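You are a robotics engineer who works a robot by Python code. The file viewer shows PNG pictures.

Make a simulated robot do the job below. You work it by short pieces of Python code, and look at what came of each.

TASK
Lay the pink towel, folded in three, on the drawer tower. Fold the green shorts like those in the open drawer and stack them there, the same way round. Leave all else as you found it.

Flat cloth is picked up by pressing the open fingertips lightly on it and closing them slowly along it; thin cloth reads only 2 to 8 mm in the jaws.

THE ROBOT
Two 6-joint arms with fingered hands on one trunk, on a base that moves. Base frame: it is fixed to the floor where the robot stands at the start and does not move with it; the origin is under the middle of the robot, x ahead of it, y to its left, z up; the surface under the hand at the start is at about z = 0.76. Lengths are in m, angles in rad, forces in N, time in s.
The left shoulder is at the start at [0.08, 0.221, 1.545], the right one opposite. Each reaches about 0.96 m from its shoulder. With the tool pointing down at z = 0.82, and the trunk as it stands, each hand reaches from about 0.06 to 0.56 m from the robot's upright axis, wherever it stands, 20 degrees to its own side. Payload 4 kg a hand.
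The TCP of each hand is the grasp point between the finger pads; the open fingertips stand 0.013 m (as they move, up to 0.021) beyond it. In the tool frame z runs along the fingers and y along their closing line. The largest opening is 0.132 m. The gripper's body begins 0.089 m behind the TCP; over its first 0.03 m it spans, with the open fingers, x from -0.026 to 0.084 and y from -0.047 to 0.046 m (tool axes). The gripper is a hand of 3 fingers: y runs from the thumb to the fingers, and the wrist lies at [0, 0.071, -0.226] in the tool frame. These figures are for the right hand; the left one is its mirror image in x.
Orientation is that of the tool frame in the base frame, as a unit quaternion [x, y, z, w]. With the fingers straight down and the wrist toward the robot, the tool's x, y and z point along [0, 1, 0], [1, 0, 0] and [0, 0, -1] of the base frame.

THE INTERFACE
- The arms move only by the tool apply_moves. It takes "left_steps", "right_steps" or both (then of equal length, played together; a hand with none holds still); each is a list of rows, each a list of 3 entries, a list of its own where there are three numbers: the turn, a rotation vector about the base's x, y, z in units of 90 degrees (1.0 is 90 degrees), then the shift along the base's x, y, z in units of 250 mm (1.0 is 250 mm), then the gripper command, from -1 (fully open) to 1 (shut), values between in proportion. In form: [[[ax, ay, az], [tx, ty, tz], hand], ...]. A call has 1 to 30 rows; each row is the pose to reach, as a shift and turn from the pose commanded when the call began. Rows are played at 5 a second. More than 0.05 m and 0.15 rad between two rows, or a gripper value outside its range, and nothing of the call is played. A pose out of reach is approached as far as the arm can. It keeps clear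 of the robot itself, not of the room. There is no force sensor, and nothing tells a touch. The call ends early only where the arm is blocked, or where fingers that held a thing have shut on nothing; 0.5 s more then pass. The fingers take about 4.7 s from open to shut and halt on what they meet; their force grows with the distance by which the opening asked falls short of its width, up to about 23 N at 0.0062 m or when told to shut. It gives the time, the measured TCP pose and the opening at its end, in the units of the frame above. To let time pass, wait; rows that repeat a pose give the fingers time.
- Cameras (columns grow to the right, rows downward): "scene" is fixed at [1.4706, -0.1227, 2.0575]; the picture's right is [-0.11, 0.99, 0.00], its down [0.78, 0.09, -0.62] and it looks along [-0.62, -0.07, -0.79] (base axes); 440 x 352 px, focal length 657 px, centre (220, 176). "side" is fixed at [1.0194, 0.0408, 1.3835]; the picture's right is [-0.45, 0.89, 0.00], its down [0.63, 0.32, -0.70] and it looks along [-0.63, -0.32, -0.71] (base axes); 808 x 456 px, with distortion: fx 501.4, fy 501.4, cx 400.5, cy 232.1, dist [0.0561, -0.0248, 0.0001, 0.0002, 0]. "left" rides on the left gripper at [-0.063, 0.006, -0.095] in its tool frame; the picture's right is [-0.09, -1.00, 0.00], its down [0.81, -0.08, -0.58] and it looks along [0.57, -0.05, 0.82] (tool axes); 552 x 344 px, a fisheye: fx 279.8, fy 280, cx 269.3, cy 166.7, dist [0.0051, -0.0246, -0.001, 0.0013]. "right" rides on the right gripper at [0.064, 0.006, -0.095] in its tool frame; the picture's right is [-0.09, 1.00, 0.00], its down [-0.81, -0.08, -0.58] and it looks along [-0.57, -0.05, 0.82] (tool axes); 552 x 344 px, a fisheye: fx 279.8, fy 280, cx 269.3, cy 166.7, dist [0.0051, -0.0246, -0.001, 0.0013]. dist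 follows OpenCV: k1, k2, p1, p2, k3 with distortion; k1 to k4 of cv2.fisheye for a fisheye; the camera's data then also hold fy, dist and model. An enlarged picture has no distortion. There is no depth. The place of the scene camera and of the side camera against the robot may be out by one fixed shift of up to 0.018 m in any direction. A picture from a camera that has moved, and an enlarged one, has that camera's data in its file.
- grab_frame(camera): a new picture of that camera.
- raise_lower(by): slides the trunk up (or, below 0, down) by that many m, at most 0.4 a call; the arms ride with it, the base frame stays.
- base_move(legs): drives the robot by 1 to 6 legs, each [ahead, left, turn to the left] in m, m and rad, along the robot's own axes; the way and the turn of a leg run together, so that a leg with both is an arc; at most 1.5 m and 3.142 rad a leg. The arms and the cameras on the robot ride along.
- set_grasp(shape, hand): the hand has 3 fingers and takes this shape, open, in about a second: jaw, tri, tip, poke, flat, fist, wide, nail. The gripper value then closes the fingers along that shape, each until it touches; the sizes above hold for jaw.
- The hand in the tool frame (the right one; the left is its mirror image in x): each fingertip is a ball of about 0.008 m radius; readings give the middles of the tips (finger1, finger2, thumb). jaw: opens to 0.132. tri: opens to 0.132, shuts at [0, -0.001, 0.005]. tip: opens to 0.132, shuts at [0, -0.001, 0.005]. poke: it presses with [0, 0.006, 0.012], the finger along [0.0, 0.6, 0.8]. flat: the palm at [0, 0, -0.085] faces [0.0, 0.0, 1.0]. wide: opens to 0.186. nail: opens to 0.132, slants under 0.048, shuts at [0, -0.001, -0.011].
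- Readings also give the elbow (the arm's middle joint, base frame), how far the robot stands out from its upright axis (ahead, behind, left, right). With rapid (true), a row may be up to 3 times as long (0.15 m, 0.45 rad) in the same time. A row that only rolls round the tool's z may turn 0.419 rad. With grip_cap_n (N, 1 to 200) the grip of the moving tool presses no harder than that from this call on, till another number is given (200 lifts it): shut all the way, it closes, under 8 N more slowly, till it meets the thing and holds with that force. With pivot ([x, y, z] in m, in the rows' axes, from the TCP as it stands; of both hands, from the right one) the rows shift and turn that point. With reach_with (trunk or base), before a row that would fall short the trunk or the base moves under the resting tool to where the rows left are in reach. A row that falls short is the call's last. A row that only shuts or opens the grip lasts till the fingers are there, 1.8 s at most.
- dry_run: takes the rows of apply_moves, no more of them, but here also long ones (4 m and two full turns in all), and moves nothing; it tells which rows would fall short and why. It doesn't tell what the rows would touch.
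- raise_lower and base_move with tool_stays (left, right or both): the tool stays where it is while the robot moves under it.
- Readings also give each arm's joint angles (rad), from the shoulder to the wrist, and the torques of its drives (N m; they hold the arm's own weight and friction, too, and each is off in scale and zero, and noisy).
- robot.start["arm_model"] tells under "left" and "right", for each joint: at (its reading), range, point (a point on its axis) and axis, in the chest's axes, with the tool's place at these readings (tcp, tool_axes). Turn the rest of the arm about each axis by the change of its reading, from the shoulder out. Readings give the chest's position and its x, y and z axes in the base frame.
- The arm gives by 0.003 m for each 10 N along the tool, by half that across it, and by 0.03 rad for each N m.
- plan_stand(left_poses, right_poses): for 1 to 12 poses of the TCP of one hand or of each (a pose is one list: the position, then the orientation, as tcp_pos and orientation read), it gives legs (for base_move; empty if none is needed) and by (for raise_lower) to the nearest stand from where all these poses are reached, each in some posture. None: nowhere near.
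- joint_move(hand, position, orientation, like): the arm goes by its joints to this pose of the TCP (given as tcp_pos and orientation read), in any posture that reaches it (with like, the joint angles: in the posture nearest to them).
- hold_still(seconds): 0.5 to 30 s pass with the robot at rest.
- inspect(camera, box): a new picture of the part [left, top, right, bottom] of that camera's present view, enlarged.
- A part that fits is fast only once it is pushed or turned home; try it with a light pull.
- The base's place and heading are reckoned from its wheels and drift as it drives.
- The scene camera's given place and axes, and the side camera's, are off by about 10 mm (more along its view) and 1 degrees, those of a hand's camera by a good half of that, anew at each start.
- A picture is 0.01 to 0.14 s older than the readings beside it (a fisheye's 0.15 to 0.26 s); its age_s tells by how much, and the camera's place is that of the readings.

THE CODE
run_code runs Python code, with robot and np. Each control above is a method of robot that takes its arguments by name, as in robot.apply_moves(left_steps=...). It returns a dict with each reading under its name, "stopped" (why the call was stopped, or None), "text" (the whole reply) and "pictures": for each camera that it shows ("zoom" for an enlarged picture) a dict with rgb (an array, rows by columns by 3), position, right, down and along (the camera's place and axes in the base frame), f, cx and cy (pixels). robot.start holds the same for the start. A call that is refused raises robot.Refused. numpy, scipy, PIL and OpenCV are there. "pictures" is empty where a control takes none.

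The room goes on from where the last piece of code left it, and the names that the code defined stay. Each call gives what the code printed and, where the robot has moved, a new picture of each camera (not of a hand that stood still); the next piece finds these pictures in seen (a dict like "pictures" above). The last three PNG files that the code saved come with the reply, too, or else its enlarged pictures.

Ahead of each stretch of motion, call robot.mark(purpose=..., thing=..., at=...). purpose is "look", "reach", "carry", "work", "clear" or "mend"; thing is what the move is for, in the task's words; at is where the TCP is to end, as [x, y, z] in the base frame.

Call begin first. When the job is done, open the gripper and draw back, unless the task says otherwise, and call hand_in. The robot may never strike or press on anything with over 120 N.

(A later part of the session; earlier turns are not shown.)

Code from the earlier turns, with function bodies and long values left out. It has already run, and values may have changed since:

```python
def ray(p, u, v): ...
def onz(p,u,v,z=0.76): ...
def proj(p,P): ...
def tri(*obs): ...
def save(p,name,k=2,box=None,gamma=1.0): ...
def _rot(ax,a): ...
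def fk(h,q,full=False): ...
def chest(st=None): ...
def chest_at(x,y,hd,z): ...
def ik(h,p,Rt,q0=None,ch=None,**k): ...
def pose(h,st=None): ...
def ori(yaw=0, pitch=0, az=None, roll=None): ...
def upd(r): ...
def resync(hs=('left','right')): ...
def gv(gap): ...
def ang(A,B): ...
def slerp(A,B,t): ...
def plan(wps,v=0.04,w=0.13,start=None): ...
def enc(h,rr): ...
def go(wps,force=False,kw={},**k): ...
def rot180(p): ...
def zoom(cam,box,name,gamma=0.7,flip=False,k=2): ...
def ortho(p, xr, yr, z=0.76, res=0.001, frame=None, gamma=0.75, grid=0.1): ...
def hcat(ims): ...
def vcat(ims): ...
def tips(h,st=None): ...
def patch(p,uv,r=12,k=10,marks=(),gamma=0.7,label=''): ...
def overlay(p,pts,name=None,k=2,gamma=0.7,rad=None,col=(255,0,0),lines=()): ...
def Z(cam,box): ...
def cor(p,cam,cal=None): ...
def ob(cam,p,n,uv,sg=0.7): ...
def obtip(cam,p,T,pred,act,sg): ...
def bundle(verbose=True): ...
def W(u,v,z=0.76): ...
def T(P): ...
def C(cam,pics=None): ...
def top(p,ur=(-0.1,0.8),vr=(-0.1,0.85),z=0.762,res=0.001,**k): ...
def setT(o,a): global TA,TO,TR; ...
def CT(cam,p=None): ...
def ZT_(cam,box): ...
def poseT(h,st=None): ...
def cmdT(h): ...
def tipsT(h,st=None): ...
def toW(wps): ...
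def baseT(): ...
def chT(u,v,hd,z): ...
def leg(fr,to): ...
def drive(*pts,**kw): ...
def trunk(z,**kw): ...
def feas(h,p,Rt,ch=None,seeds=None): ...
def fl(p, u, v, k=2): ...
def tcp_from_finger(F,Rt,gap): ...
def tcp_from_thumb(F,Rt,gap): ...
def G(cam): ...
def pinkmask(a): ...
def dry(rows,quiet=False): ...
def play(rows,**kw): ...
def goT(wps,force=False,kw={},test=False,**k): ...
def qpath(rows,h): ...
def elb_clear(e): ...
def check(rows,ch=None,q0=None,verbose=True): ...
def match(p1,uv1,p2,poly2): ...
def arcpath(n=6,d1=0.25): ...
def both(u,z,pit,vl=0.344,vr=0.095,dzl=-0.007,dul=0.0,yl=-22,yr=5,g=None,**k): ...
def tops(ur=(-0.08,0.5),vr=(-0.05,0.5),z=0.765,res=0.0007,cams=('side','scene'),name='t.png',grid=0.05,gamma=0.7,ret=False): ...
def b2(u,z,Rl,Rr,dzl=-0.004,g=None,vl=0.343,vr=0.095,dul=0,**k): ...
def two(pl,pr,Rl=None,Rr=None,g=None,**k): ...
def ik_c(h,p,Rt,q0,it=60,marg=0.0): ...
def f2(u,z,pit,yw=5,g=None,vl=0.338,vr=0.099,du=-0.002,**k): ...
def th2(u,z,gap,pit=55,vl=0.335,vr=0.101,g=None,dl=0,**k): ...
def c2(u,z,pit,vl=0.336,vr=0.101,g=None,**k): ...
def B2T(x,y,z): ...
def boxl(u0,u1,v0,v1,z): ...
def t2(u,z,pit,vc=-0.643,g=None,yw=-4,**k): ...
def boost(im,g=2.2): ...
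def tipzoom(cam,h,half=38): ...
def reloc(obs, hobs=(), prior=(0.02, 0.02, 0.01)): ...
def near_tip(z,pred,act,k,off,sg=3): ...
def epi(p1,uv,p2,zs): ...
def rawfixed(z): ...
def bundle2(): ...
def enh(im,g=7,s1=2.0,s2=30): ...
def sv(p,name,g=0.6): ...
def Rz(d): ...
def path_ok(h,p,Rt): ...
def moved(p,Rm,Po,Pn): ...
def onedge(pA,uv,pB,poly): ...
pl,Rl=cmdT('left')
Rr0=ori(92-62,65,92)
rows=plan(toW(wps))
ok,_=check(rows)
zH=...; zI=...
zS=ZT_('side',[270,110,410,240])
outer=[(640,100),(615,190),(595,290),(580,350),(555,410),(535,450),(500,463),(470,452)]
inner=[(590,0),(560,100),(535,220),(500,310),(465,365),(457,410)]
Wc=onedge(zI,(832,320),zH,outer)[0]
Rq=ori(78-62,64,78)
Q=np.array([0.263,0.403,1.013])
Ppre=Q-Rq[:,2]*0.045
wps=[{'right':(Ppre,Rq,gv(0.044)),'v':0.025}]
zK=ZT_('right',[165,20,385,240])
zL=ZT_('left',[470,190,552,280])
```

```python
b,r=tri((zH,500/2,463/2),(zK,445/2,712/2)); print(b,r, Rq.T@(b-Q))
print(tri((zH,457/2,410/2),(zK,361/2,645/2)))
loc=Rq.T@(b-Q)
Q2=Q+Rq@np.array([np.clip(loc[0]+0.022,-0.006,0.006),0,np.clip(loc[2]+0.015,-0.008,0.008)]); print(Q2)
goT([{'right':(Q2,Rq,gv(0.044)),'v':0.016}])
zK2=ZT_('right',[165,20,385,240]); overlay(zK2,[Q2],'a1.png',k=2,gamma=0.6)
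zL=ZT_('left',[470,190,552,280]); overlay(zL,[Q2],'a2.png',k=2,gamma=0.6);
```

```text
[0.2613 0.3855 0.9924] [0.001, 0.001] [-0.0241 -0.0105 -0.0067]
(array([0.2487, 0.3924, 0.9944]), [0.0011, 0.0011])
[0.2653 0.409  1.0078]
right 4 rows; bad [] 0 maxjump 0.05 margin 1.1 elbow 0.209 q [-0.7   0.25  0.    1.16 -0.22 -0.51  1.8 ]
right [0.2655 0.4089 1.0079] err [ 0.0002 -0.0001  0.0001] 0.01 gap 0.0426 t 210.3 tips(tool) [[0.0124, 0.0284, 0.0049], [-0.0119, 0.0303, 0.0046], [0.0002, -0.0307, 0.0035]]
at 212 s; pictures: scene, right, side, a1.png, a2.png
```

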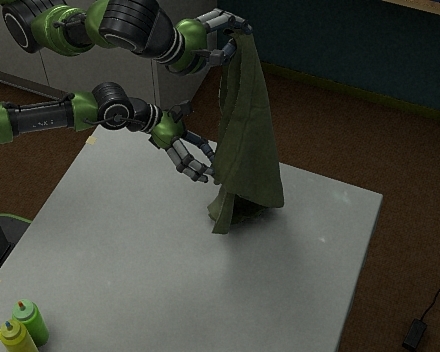

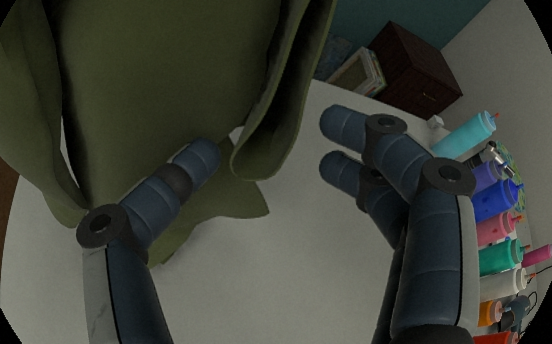

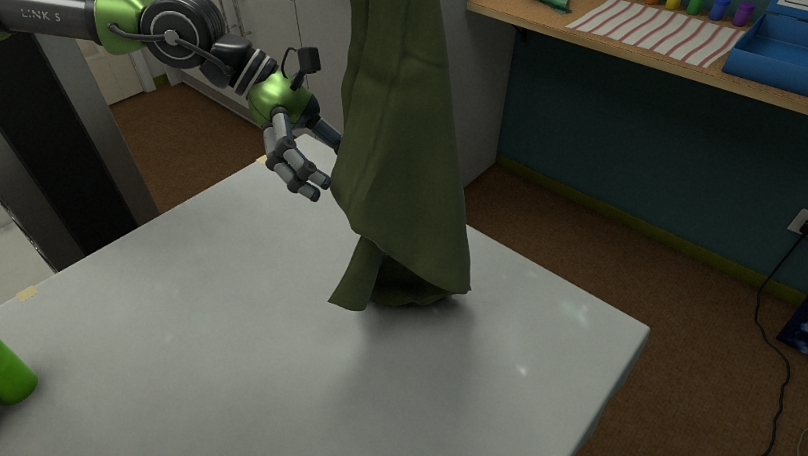

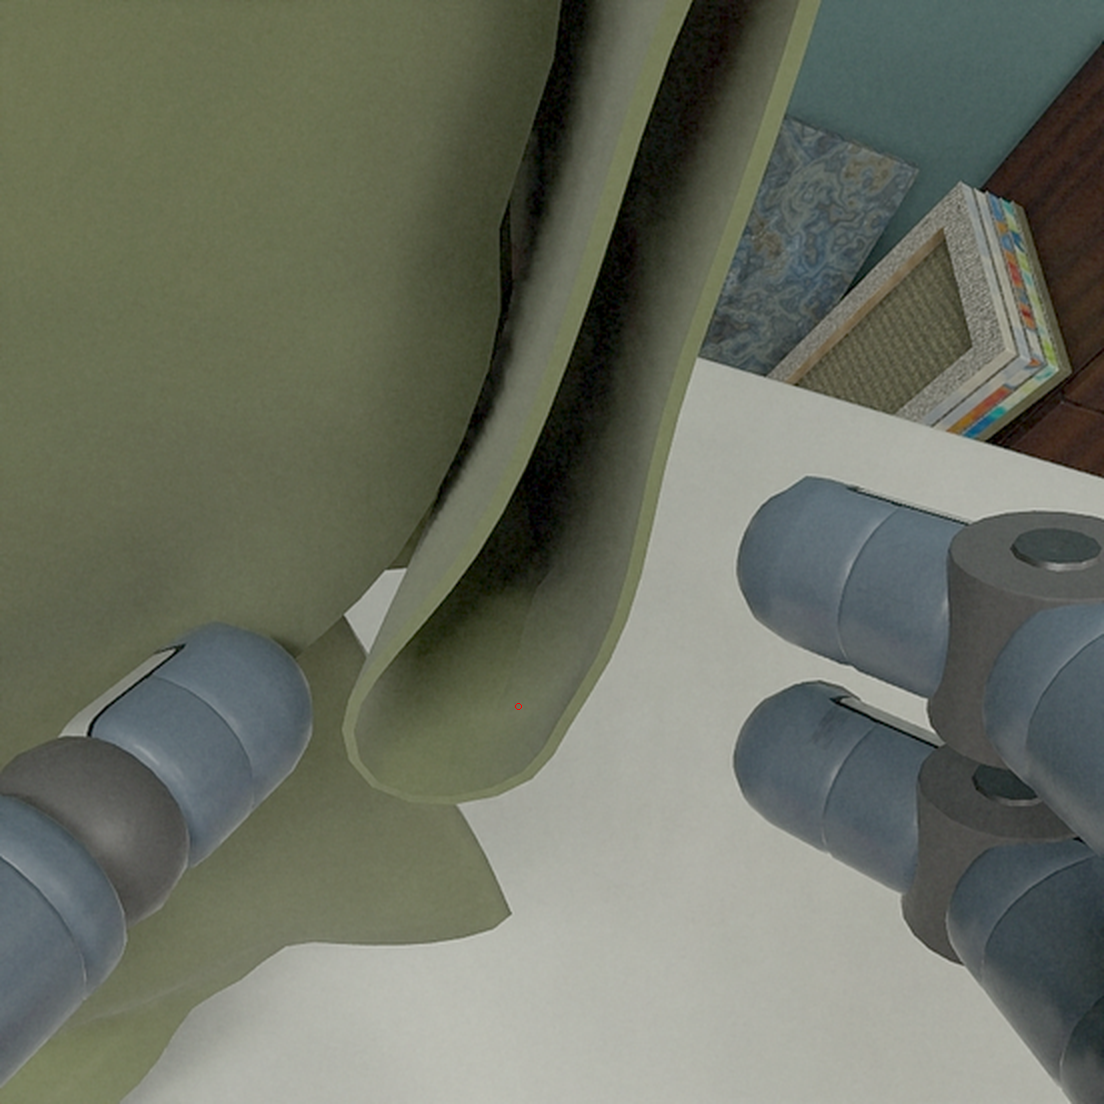

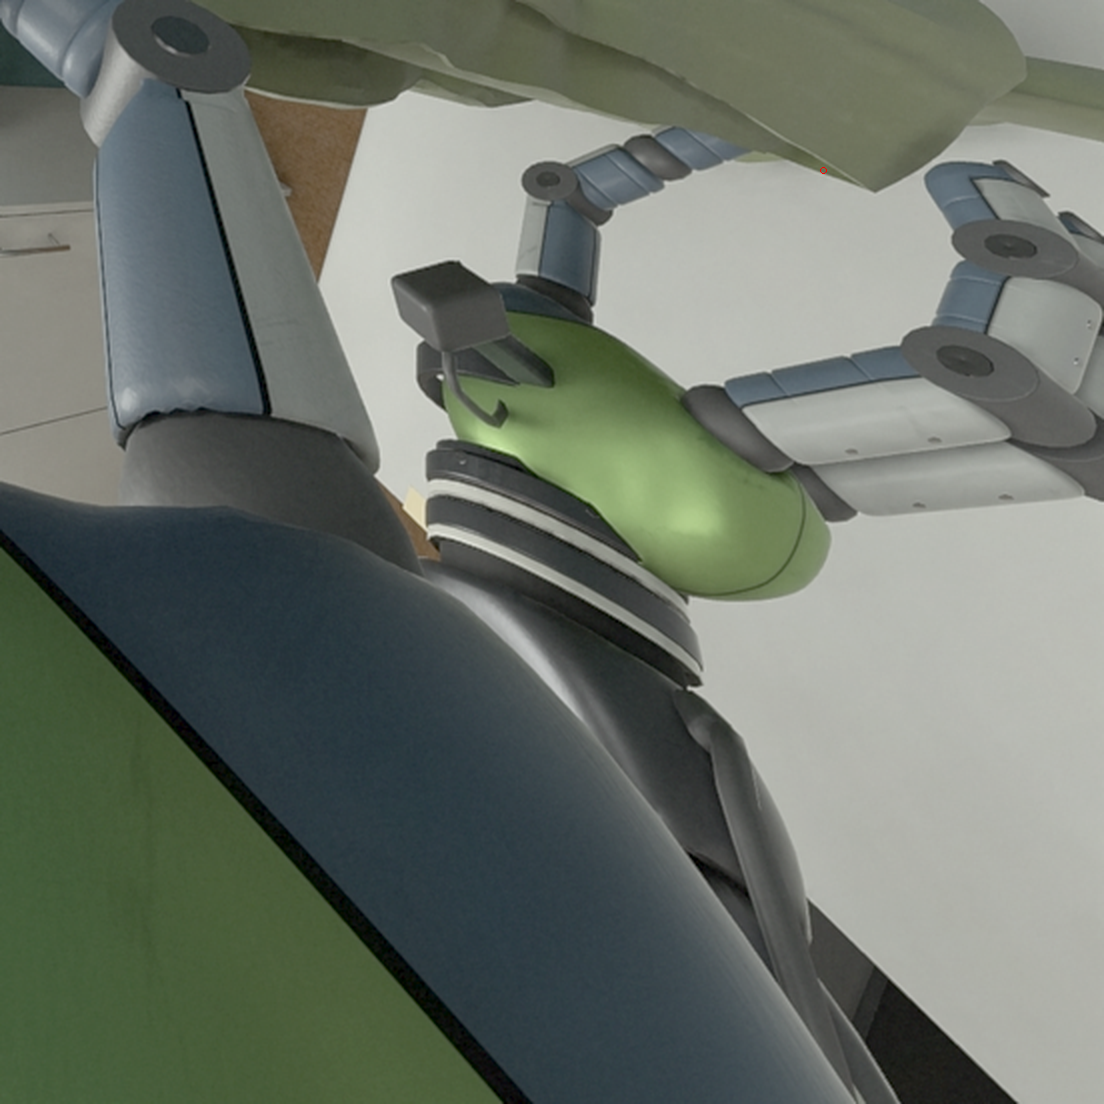

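```python
outer=[(690,400),(655,520),(625,620),(590,690),(545,765),(490,797),(440,803),(380,793),(347,745)]
p,Rt=poseT('right')
for uv in [(875,190),(810,150),(920,168)]:
    X,r=onedge(zL,uv,zK2,outer); print(uv,X,r,Rt.T@(X-p))
# width-based depth of the loop
for zz,a,b_ in [(zK,(361,645),(540,640)),(zK2,(343,735),(585,700))]:
    print(np.hypot(a[0]-b_[0],a[1]-b_[1])/2/zz['f'])
for d in (0.105,0.115,0.125,0.135):
    o,dd=ray(zK2,440/2,803/2); print(d,Rt.T@(o+dd/np.linalg.norm(dd)*d-p))
print(np.linalg.norm(b-zK['position']))
```

```text
(875, 190) [0.2728 0.4074 0.9993] 0.0011 [-0.0104  0.0029  0.0037]
(810, 150) [0.2664 0.4174 1.0408] 0.0 [ 0.0297  0.0152 -0.0066]
(920, 168) [0.2783 0.4168 0.9886] 0.0 [-0.0166  0.0034  0.0177]
0.15015077879075797
0.20502925792873428
0.105 [ 0.0006 -0.0071 -0.0156]
0.115 [-0.0054 -0.0082 -0.0077]
0.125 [-0.0114 -0.0093  0.0002]
0.135 [-0.0174 -0.0104  0.0082]
0.16460107616523748
at 212 s; pictures: none, as the robot has not moved
```

```python
Q3=Q2+Rq@np.array([-0.001,0.0,0.012])
goT([{'right':(Q2+Rq@np.array([-0.001,0,0.007]),Rq,gv(0.034)),'n':2},{'right':(Q3,Rq,gv(0.022)),'n':3}])
zK3=ZT_('right',[165,20,385,240]); overlay(zK3,[Q3],'a1.png',k=2,gamma=0.6)
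zL=ZT_('left',[470,190,552,280]); overlay(zL,[Q3],'a2.png',k=2,gamma=0.6);
```

```text
right 5 rows; bad [] 0 maxjump 0.03 margin 1.08 elbow 0.234 q [-0.69  0.28  0.    1.11 -0.21 -0.48  1.78]
right [0.2679 0.4187 1.0025] err [-0.     -0.0004  0.0007] 0.01 gap 0.0135 t 214.9 tips(tool) [[0.0121, 0.0099, 0.0029], [-0.0123, 0.0098, 0.0022], [0.0001, -0.0056, 0.0001]]
at 216 s; pictures: scene, right, side, a1.png, a2.png
```

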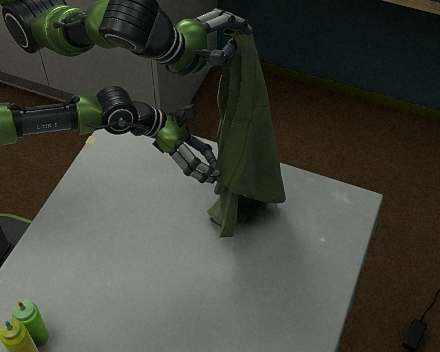

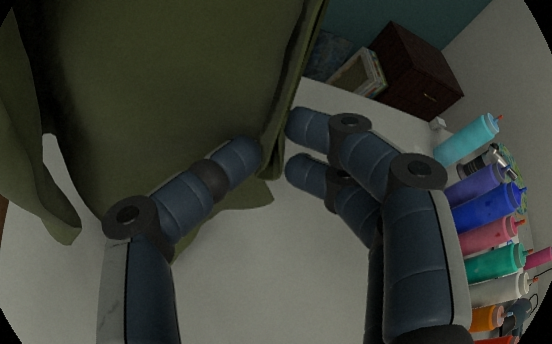

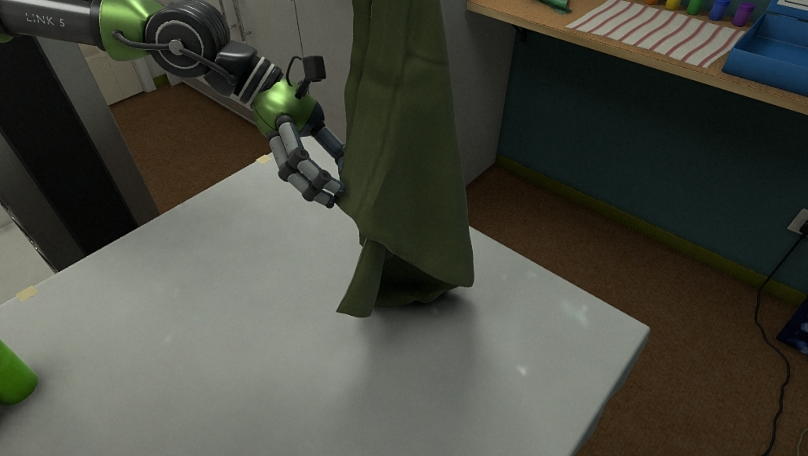

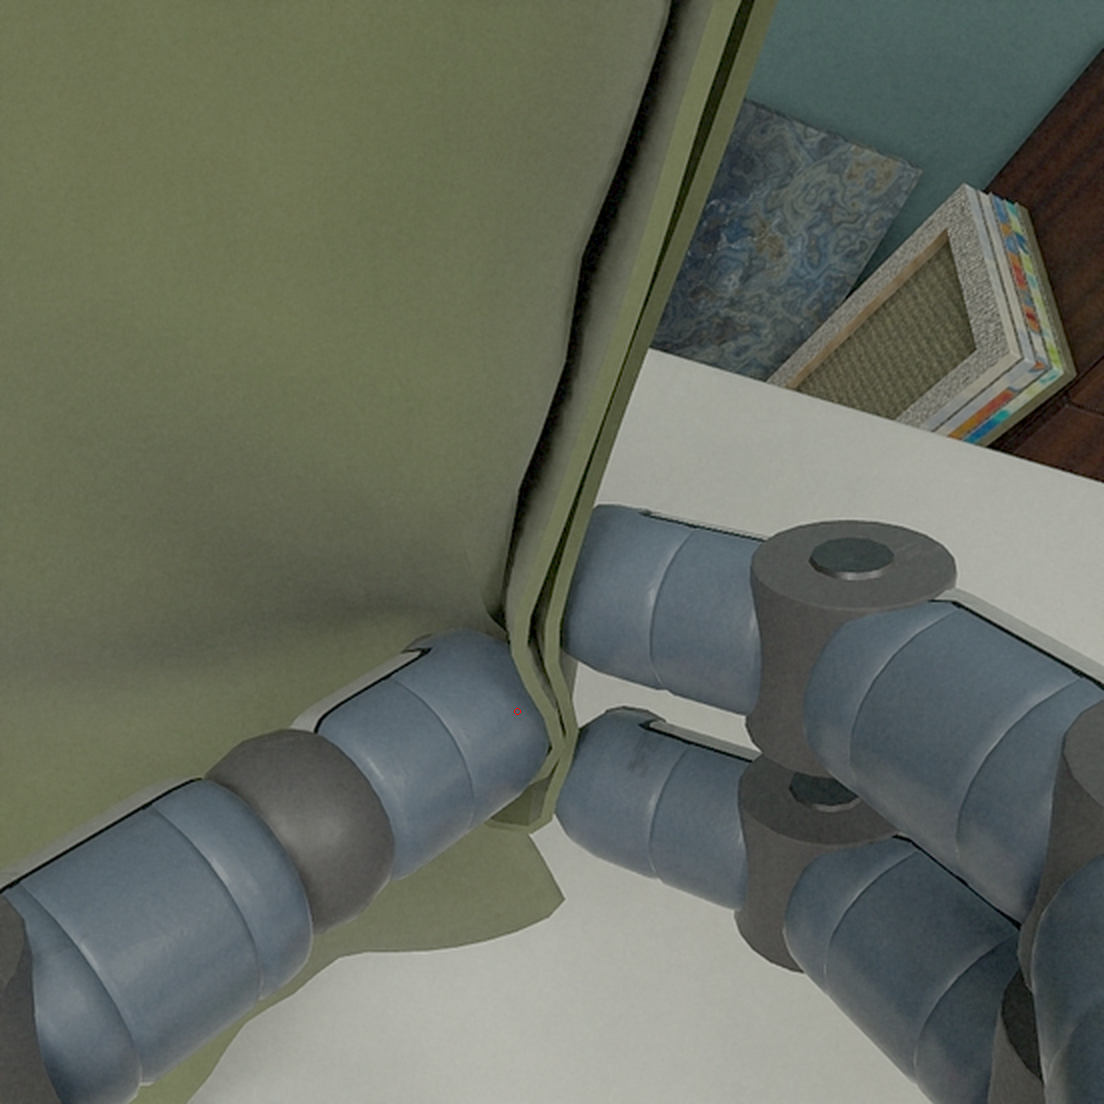

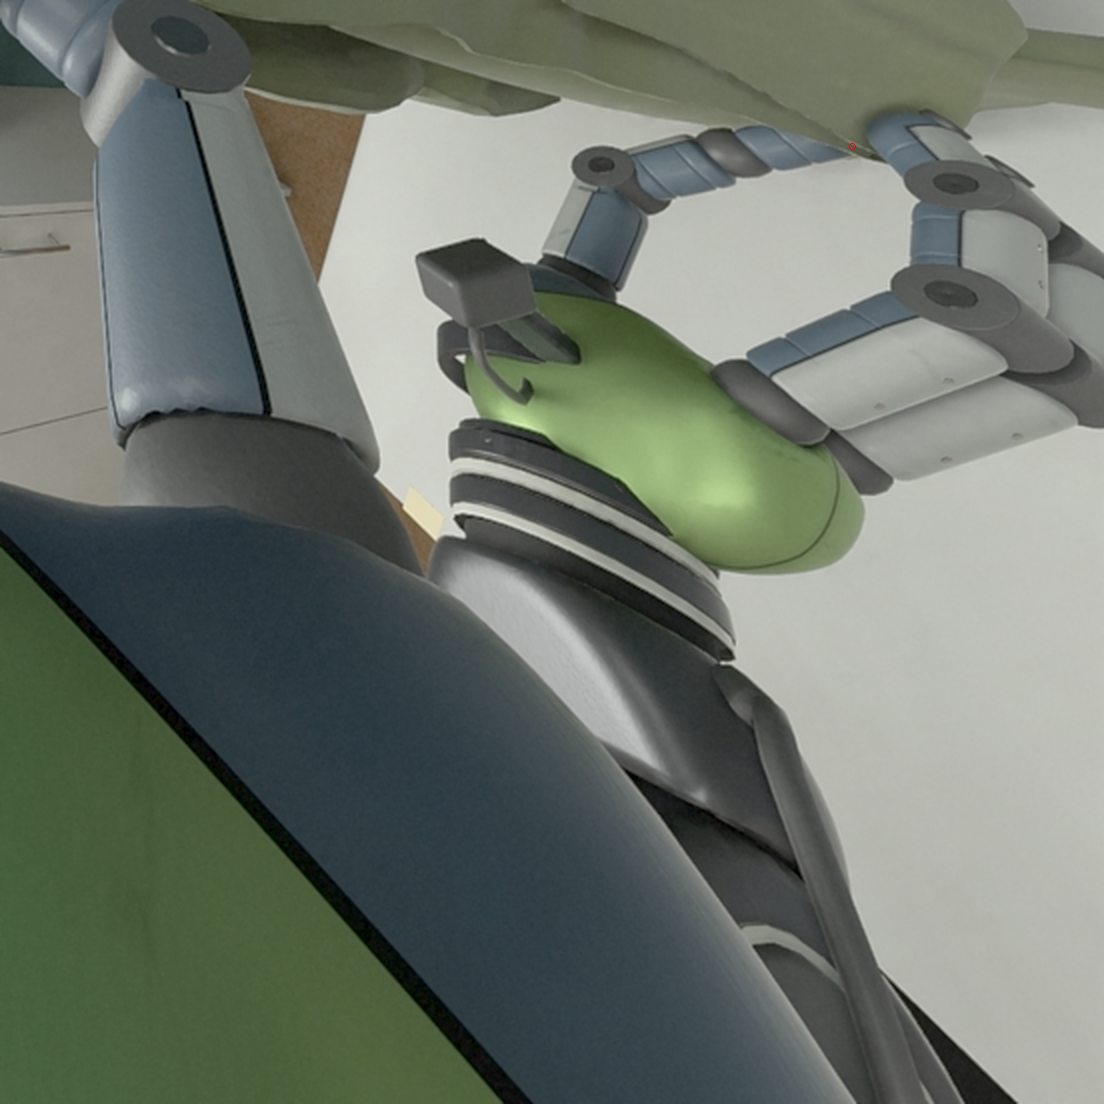

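```python
robot.mark(purpose='work',thing='green shorts',at=W(0.47,0.45,1.29).tolist())
pl,Rl=cmdT('left')
wps=[{'right':(None,None,1.0),'n':2},
     {'right':((0.33,0.385,1.035),slerp(Rq,ori(90,72,90),0.25),1.0),'left':((0.195,0.44,1.32),Rz(-15)@Rl,None),'n':4}]
goT(wps)
zK3=ZT_('right',[165,20,385,240]); overlay(zK3,[],'a1.png',k=2,gamma=0.6);
```

```text
left 6 rows; bad [] 0 maxjump 0.06 margin 0.14 elbow 0.296 q [-0.4   0.39  0.    1.89 -0.52 -1.79  1.07]
right 6 rows; bad [] 0 maxjump 0.12 margin 1.07 elbow 0.195 q [-0.63  0.08  0.    1.48 -0.1  -0.78  1.38]
left [0.1957 0.4398 1.3211] err [ 0.0007 -0.0002  0.0011] 0.008 gap 0.0 t 219.8 tips(tool) [[-0.0117, 0.005, 0.0068], [0.0121, 0.0065, 0.0059], [-0.0005, -0.0058, 0.005]]
right [0.3303 0.3846 1.0354] err [ 0.0003 -0.0004  0.0004] 0.007 gap 0.0 t 219.8 tips(tool) [[0.0123, 0.0063, 0.0066], [-0.0119, 0.0054, 0.0059], [-0.0004, -0.0061, 0.0059]]
at 220 s; pictures: scene, right, left, side, a1.png
```

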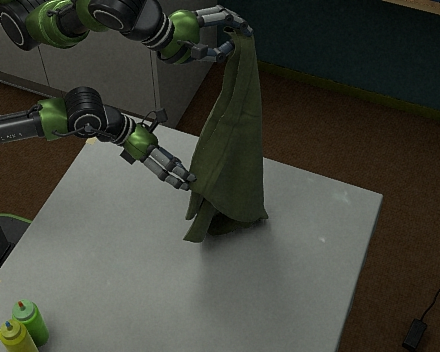

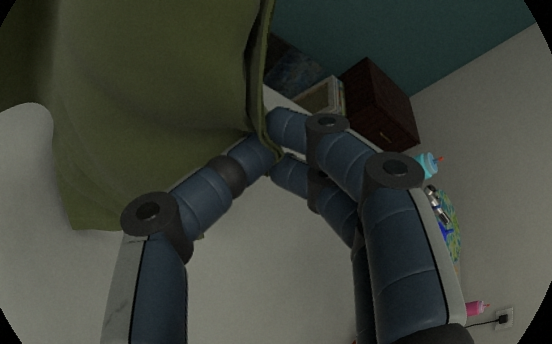

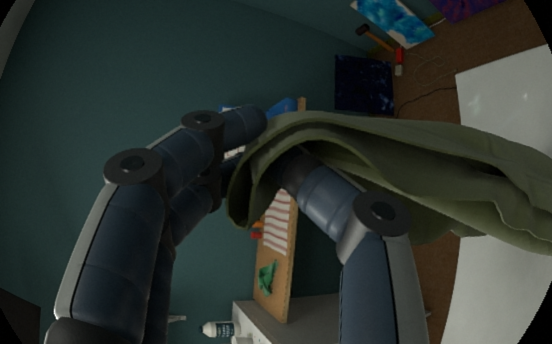

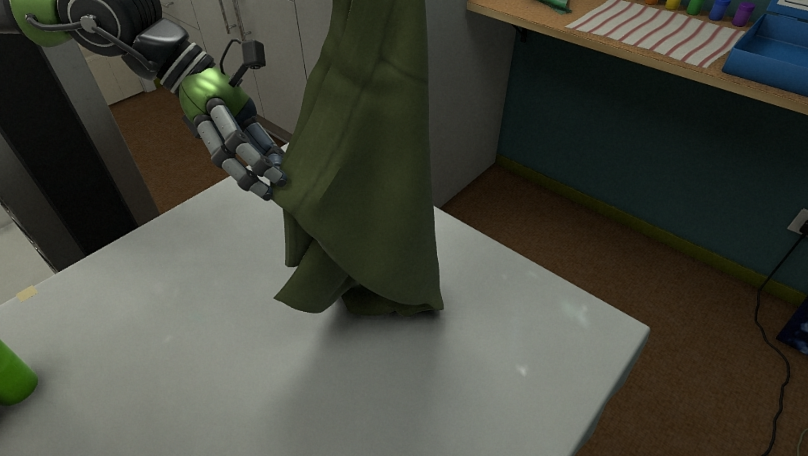

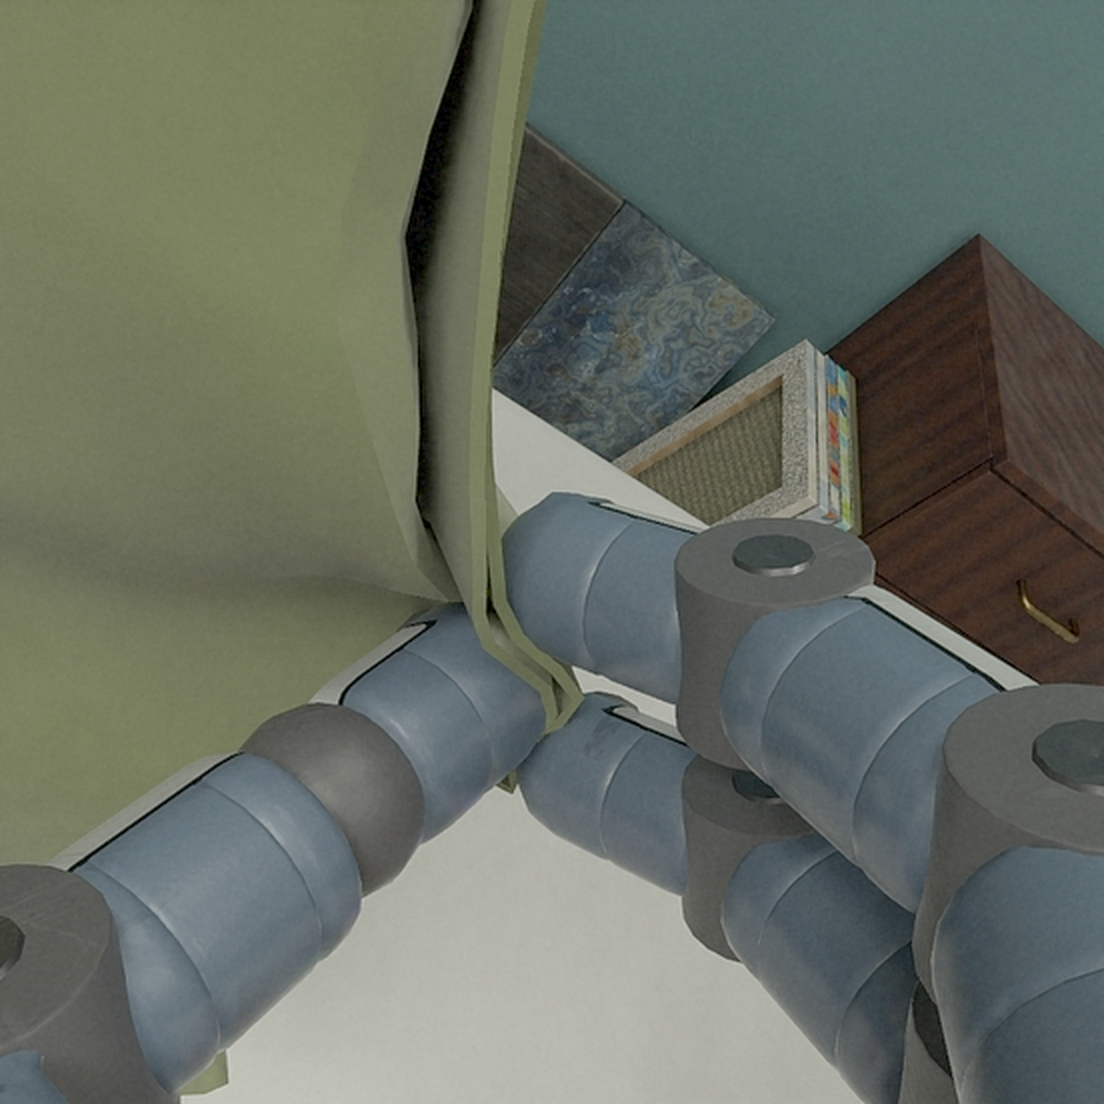

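```python
z1=ZT_('right',[215,90,305,180]); overlay(z1,[],'a1.png',k=2,gamma=0.6)
z2=ZT_('left',[480,170,552,300]); overlay(z2,[],'a2.png',k=2,gamma=0.6)
z3=ZT_('right',[0,0,330,300]); overlay(z3,[],'a3.png',k=2,gamma=0.6);
```

```text
at 223 s; pictures: a1.png, a2.png, a3.png
```

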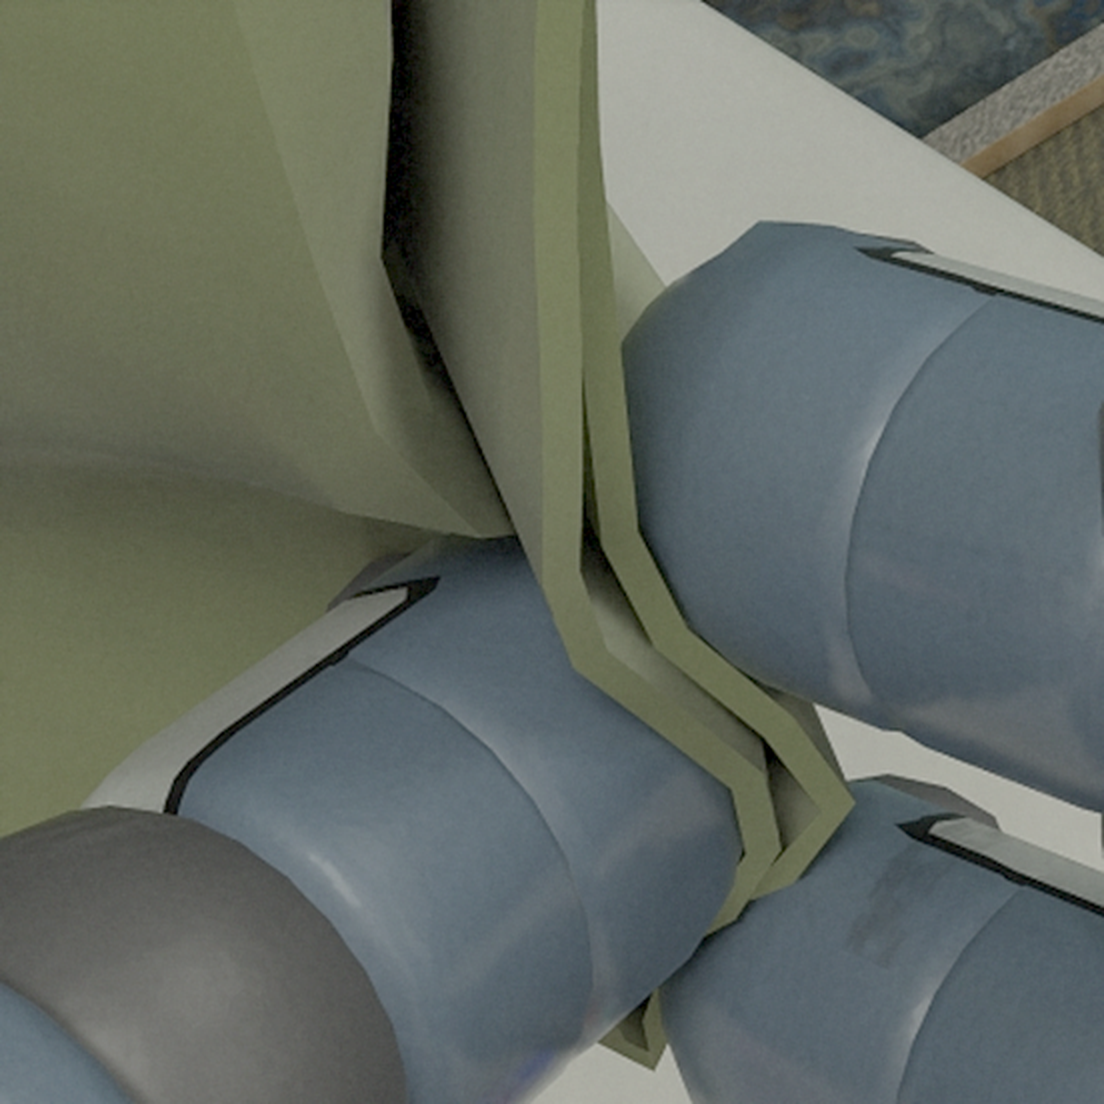

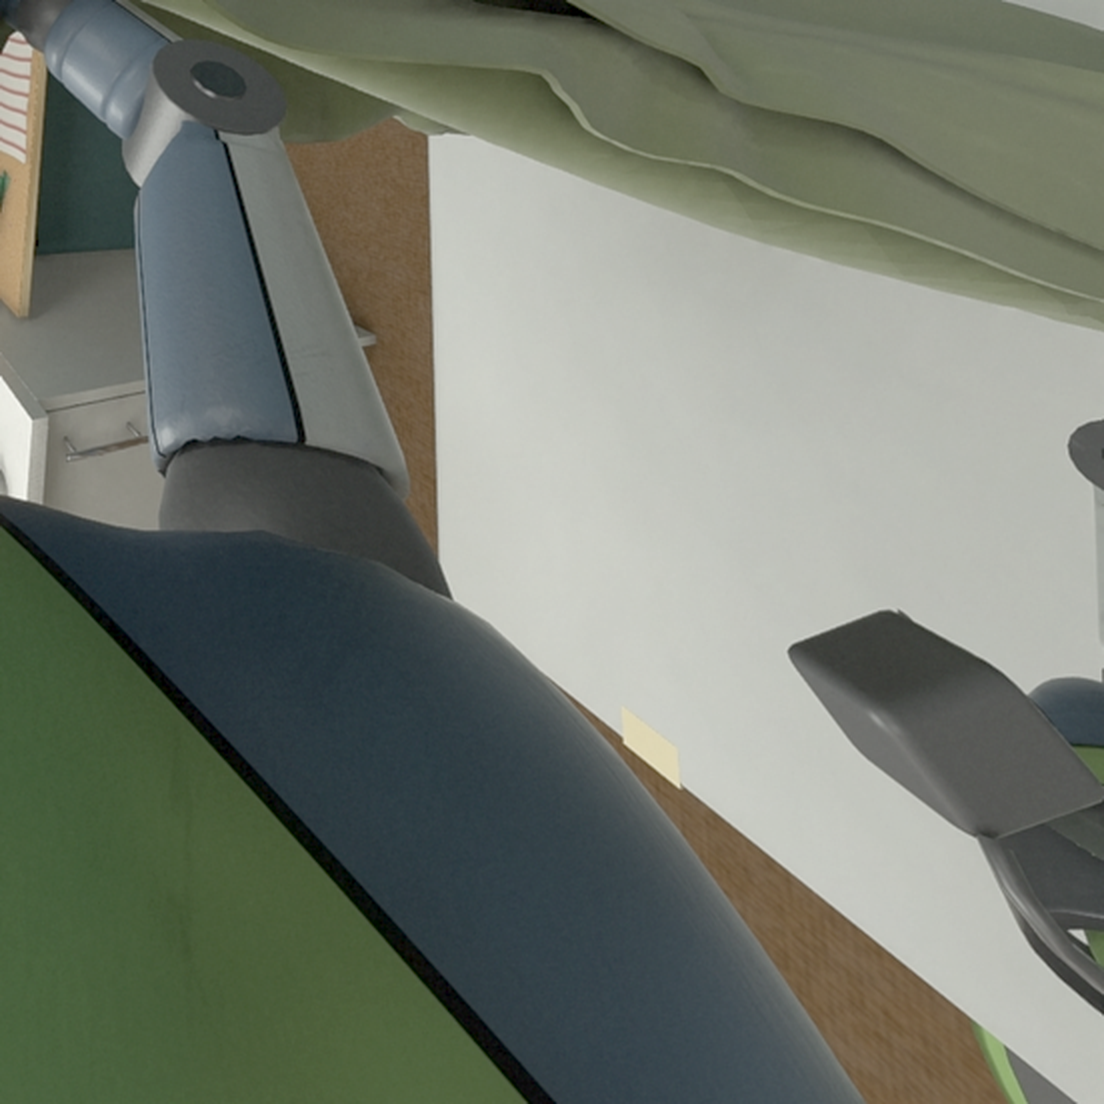

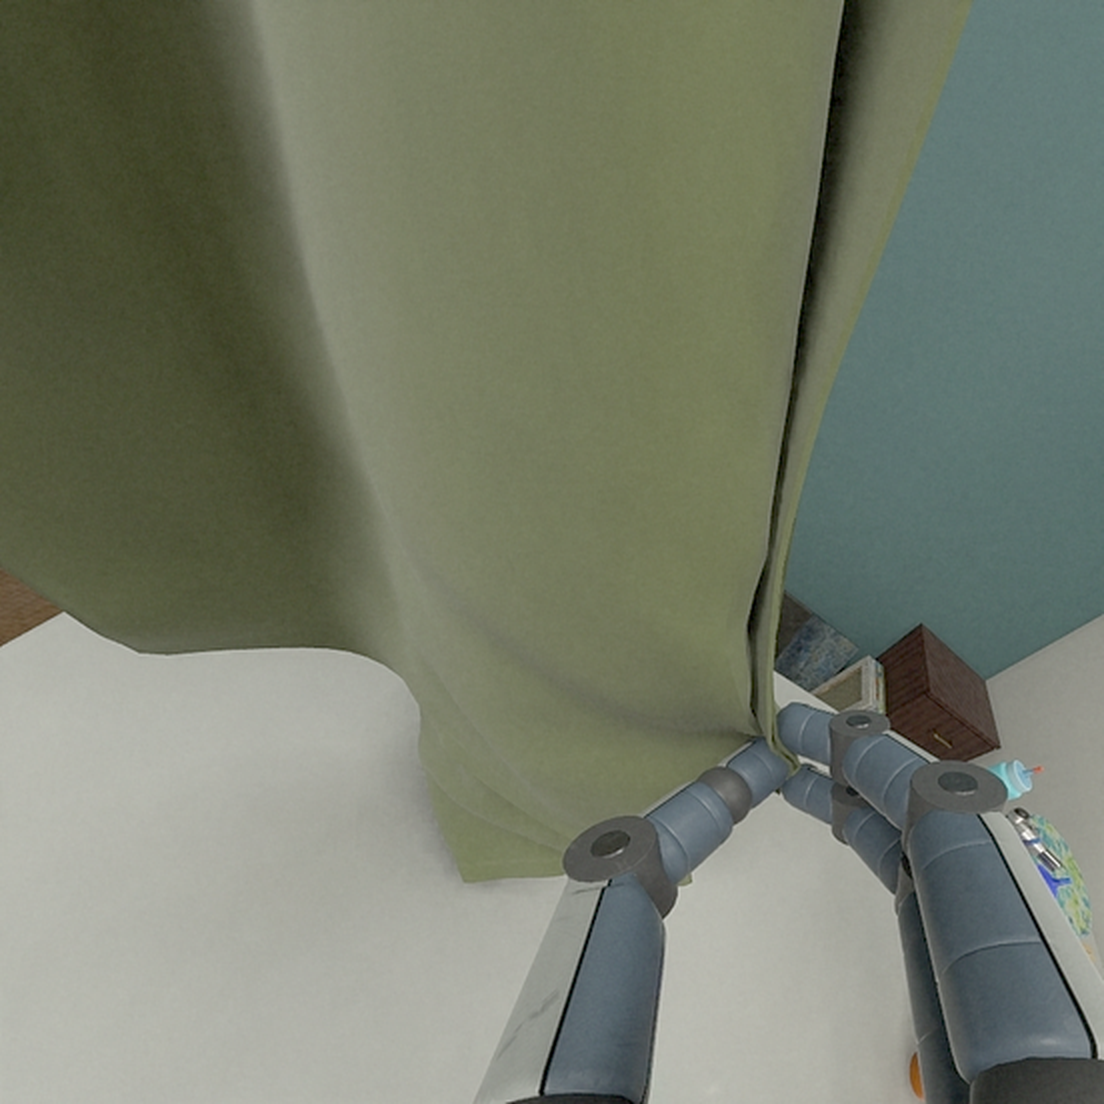

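```python
bd=[(500,300),(470,350),(420,420),(370,465),(320,520),(260,590),(200,650),(160,680),(145,688)]
for uv in [(455,410),(425,490),(400,540),(378,572),(340,620),(305,660)]:
    X,r=onedge(zK,uv,zH,bd); print(uv,X,r,Rq.T@(X-b))
inn=[(590,0),(560,100),(535,220),(500,310),(465,365),(457,410),(470,452),(500,463)]
for uv in [(520,300),(470,440),(420,535),(378,598),(361,645),(380,690)]:
    X,r=onedge(zK,uv,zH,inn); print('inner',uv,X,r,Rq.T@(X-b))
print(tri((zK,508/2,928/2),(zH,548/2,803/2)))
```

```text
(455, 410) [0.2523 0.4193 1.0089] 0.0041 [ 0.0326 -0.0006  0.0208]
(425, 490) [0.2495 0.4017 1.0165] 0.0001 [ 0.0314 -0.0002  0.0015]
(400, 540) [0.2482 0.398  1.0107] 0.0001 [ 0.0254 -0.0039  0.0005]
(378, 572) [0.2471 0.397  1.0042] 0.0 [ 0.0203 -0.0077  0.0023]
(340, 620) [0.2447 0.3951 0.9945] 0.0001 [ 0.0126 -0.014   0.0044]
(305, 660) [0.242  0.3937 0.9849] 0.0 [ 0.0053 -0.0205  0.0069]
inner (520, 300) [0.2475 0.396  1.0533] 0.0001 [ 0.0586  0.0134 -0.02  ]
inner (470, 440) [0.2503 0.398  1.0309] 0.0 [ 0.0407  0.0064 -0.0079]
inner (420, 535) [0.2497 0.3965 1.0142] 0.0 [ 0.027  -0.0012 -0.002 ]
inner (378, 598) [0.2483 0.396  1.    ] 0.0 [ 0.016  -0.0084  0.0035]
inner (361, 645) [0.2487 0.3924 0.9944] 0.0011 [ 0.0097 -0.0105  0.0029]
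inner (380, 690) [0.2489 0.3802 1.004 ] 0.0009 [ 0.0114 -0.0065 -0.012 ]
(array([0.3204, 0.4009, 0.8662]), [0.0017, 0.0017])
at 223 s; pictures: none, as the robot has not moved
```

```python
robot.mark(purpose='mend',thing='green shorts',at=W(0.282,0.372,1.012).tolist())
Pm=np.array([0.282,0.372,1.012]); Th=Pm+Rq@np.array([0,-0.006,0.0035])
goT([{'right':(Pm,Rq,1.0),'n':3},{'right':(tcp_from_thumb(Th,Rq,0.038),Rq,gv(0.038)),'n':7}])
zK3=ZT_('right',[165,20,385,240]); overlay(zK3,[],'a1.png',k=2,gamma=0.6)
zL=ZT_('left',[470,190,552,280]); overlay(zL,[],'a2.png',k=2,gamma=0.6);
```

```text
right 10 rows; bad [] 0 maxjump 0.17 margin 1.13 elbow 0.195 q [-0.7   0.1   0.    1.41 -0.18 -0.6   1.75]
right [0.3018 0.3724 1.0218] err [-0.0001  0.      0.0005] 0.007 gap 0.038 t 225.0 tips(tool) [[0.0114, 0.0265, 0.0045], [-0.0125, 0.0274, 0.0047], [-0.0004, -0.0282, 0.0044]]
at 226 s; pictures: scene, right, side, a1.png, a2.png
```

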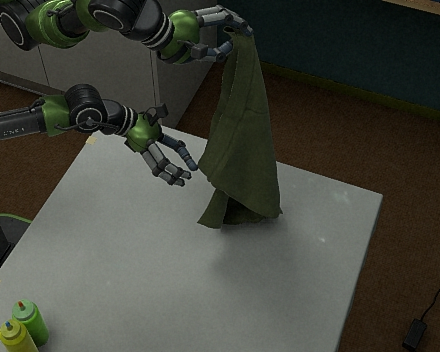

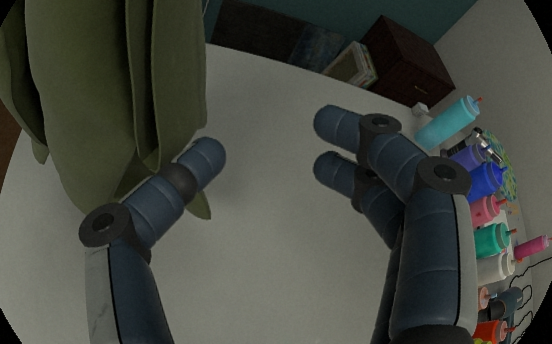

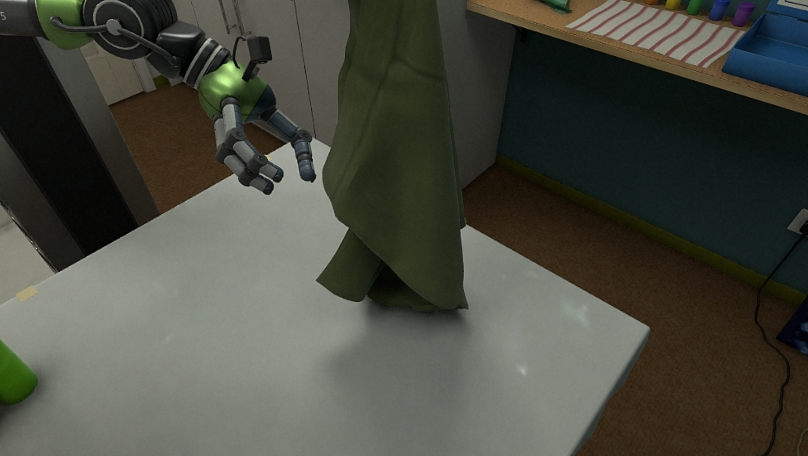

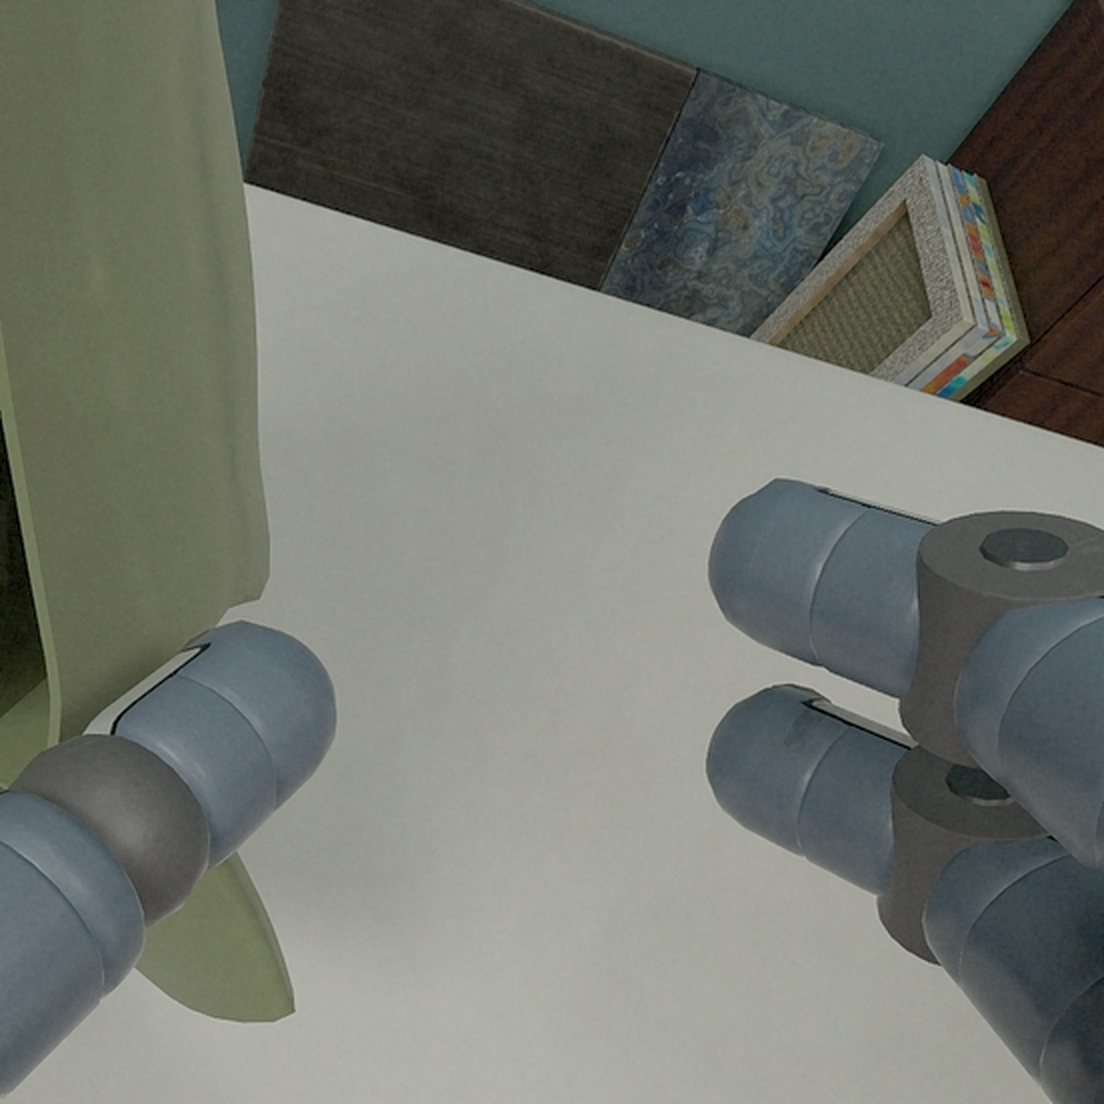

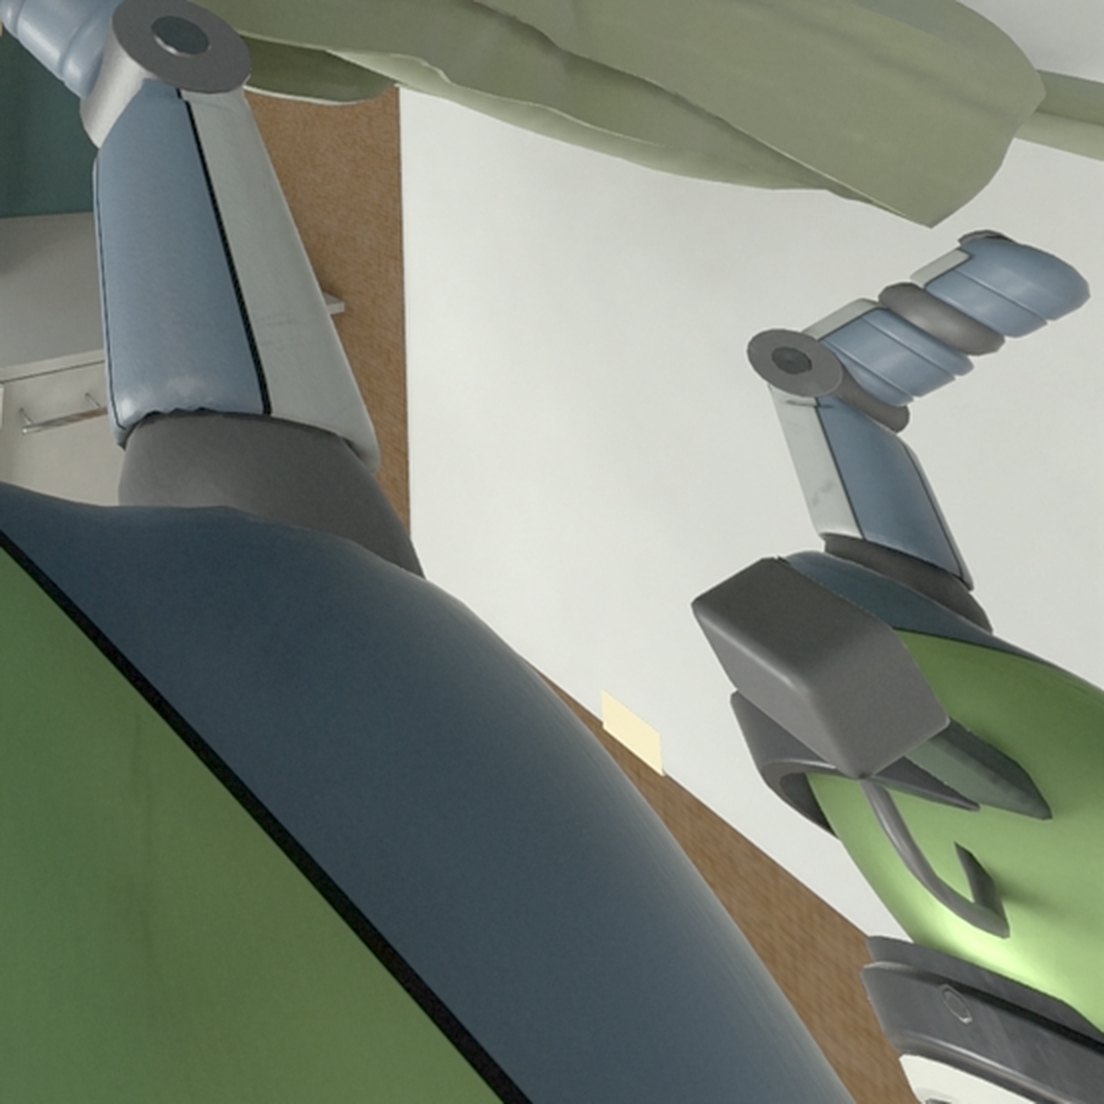

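```python
zM=ZT_('right',[40,60,240,260]); overlay(zM,[],'a1.png',k=2,gamma=0.6)
zL=ZT_('left',[470,190,552,280]); zS=ZT_('side',[270,110,410,240]); overlay(zS,[],'a2.png',k=2,gamma=0.6);
```

```text
at 229 s; pictures: a1.png, a2.png
```

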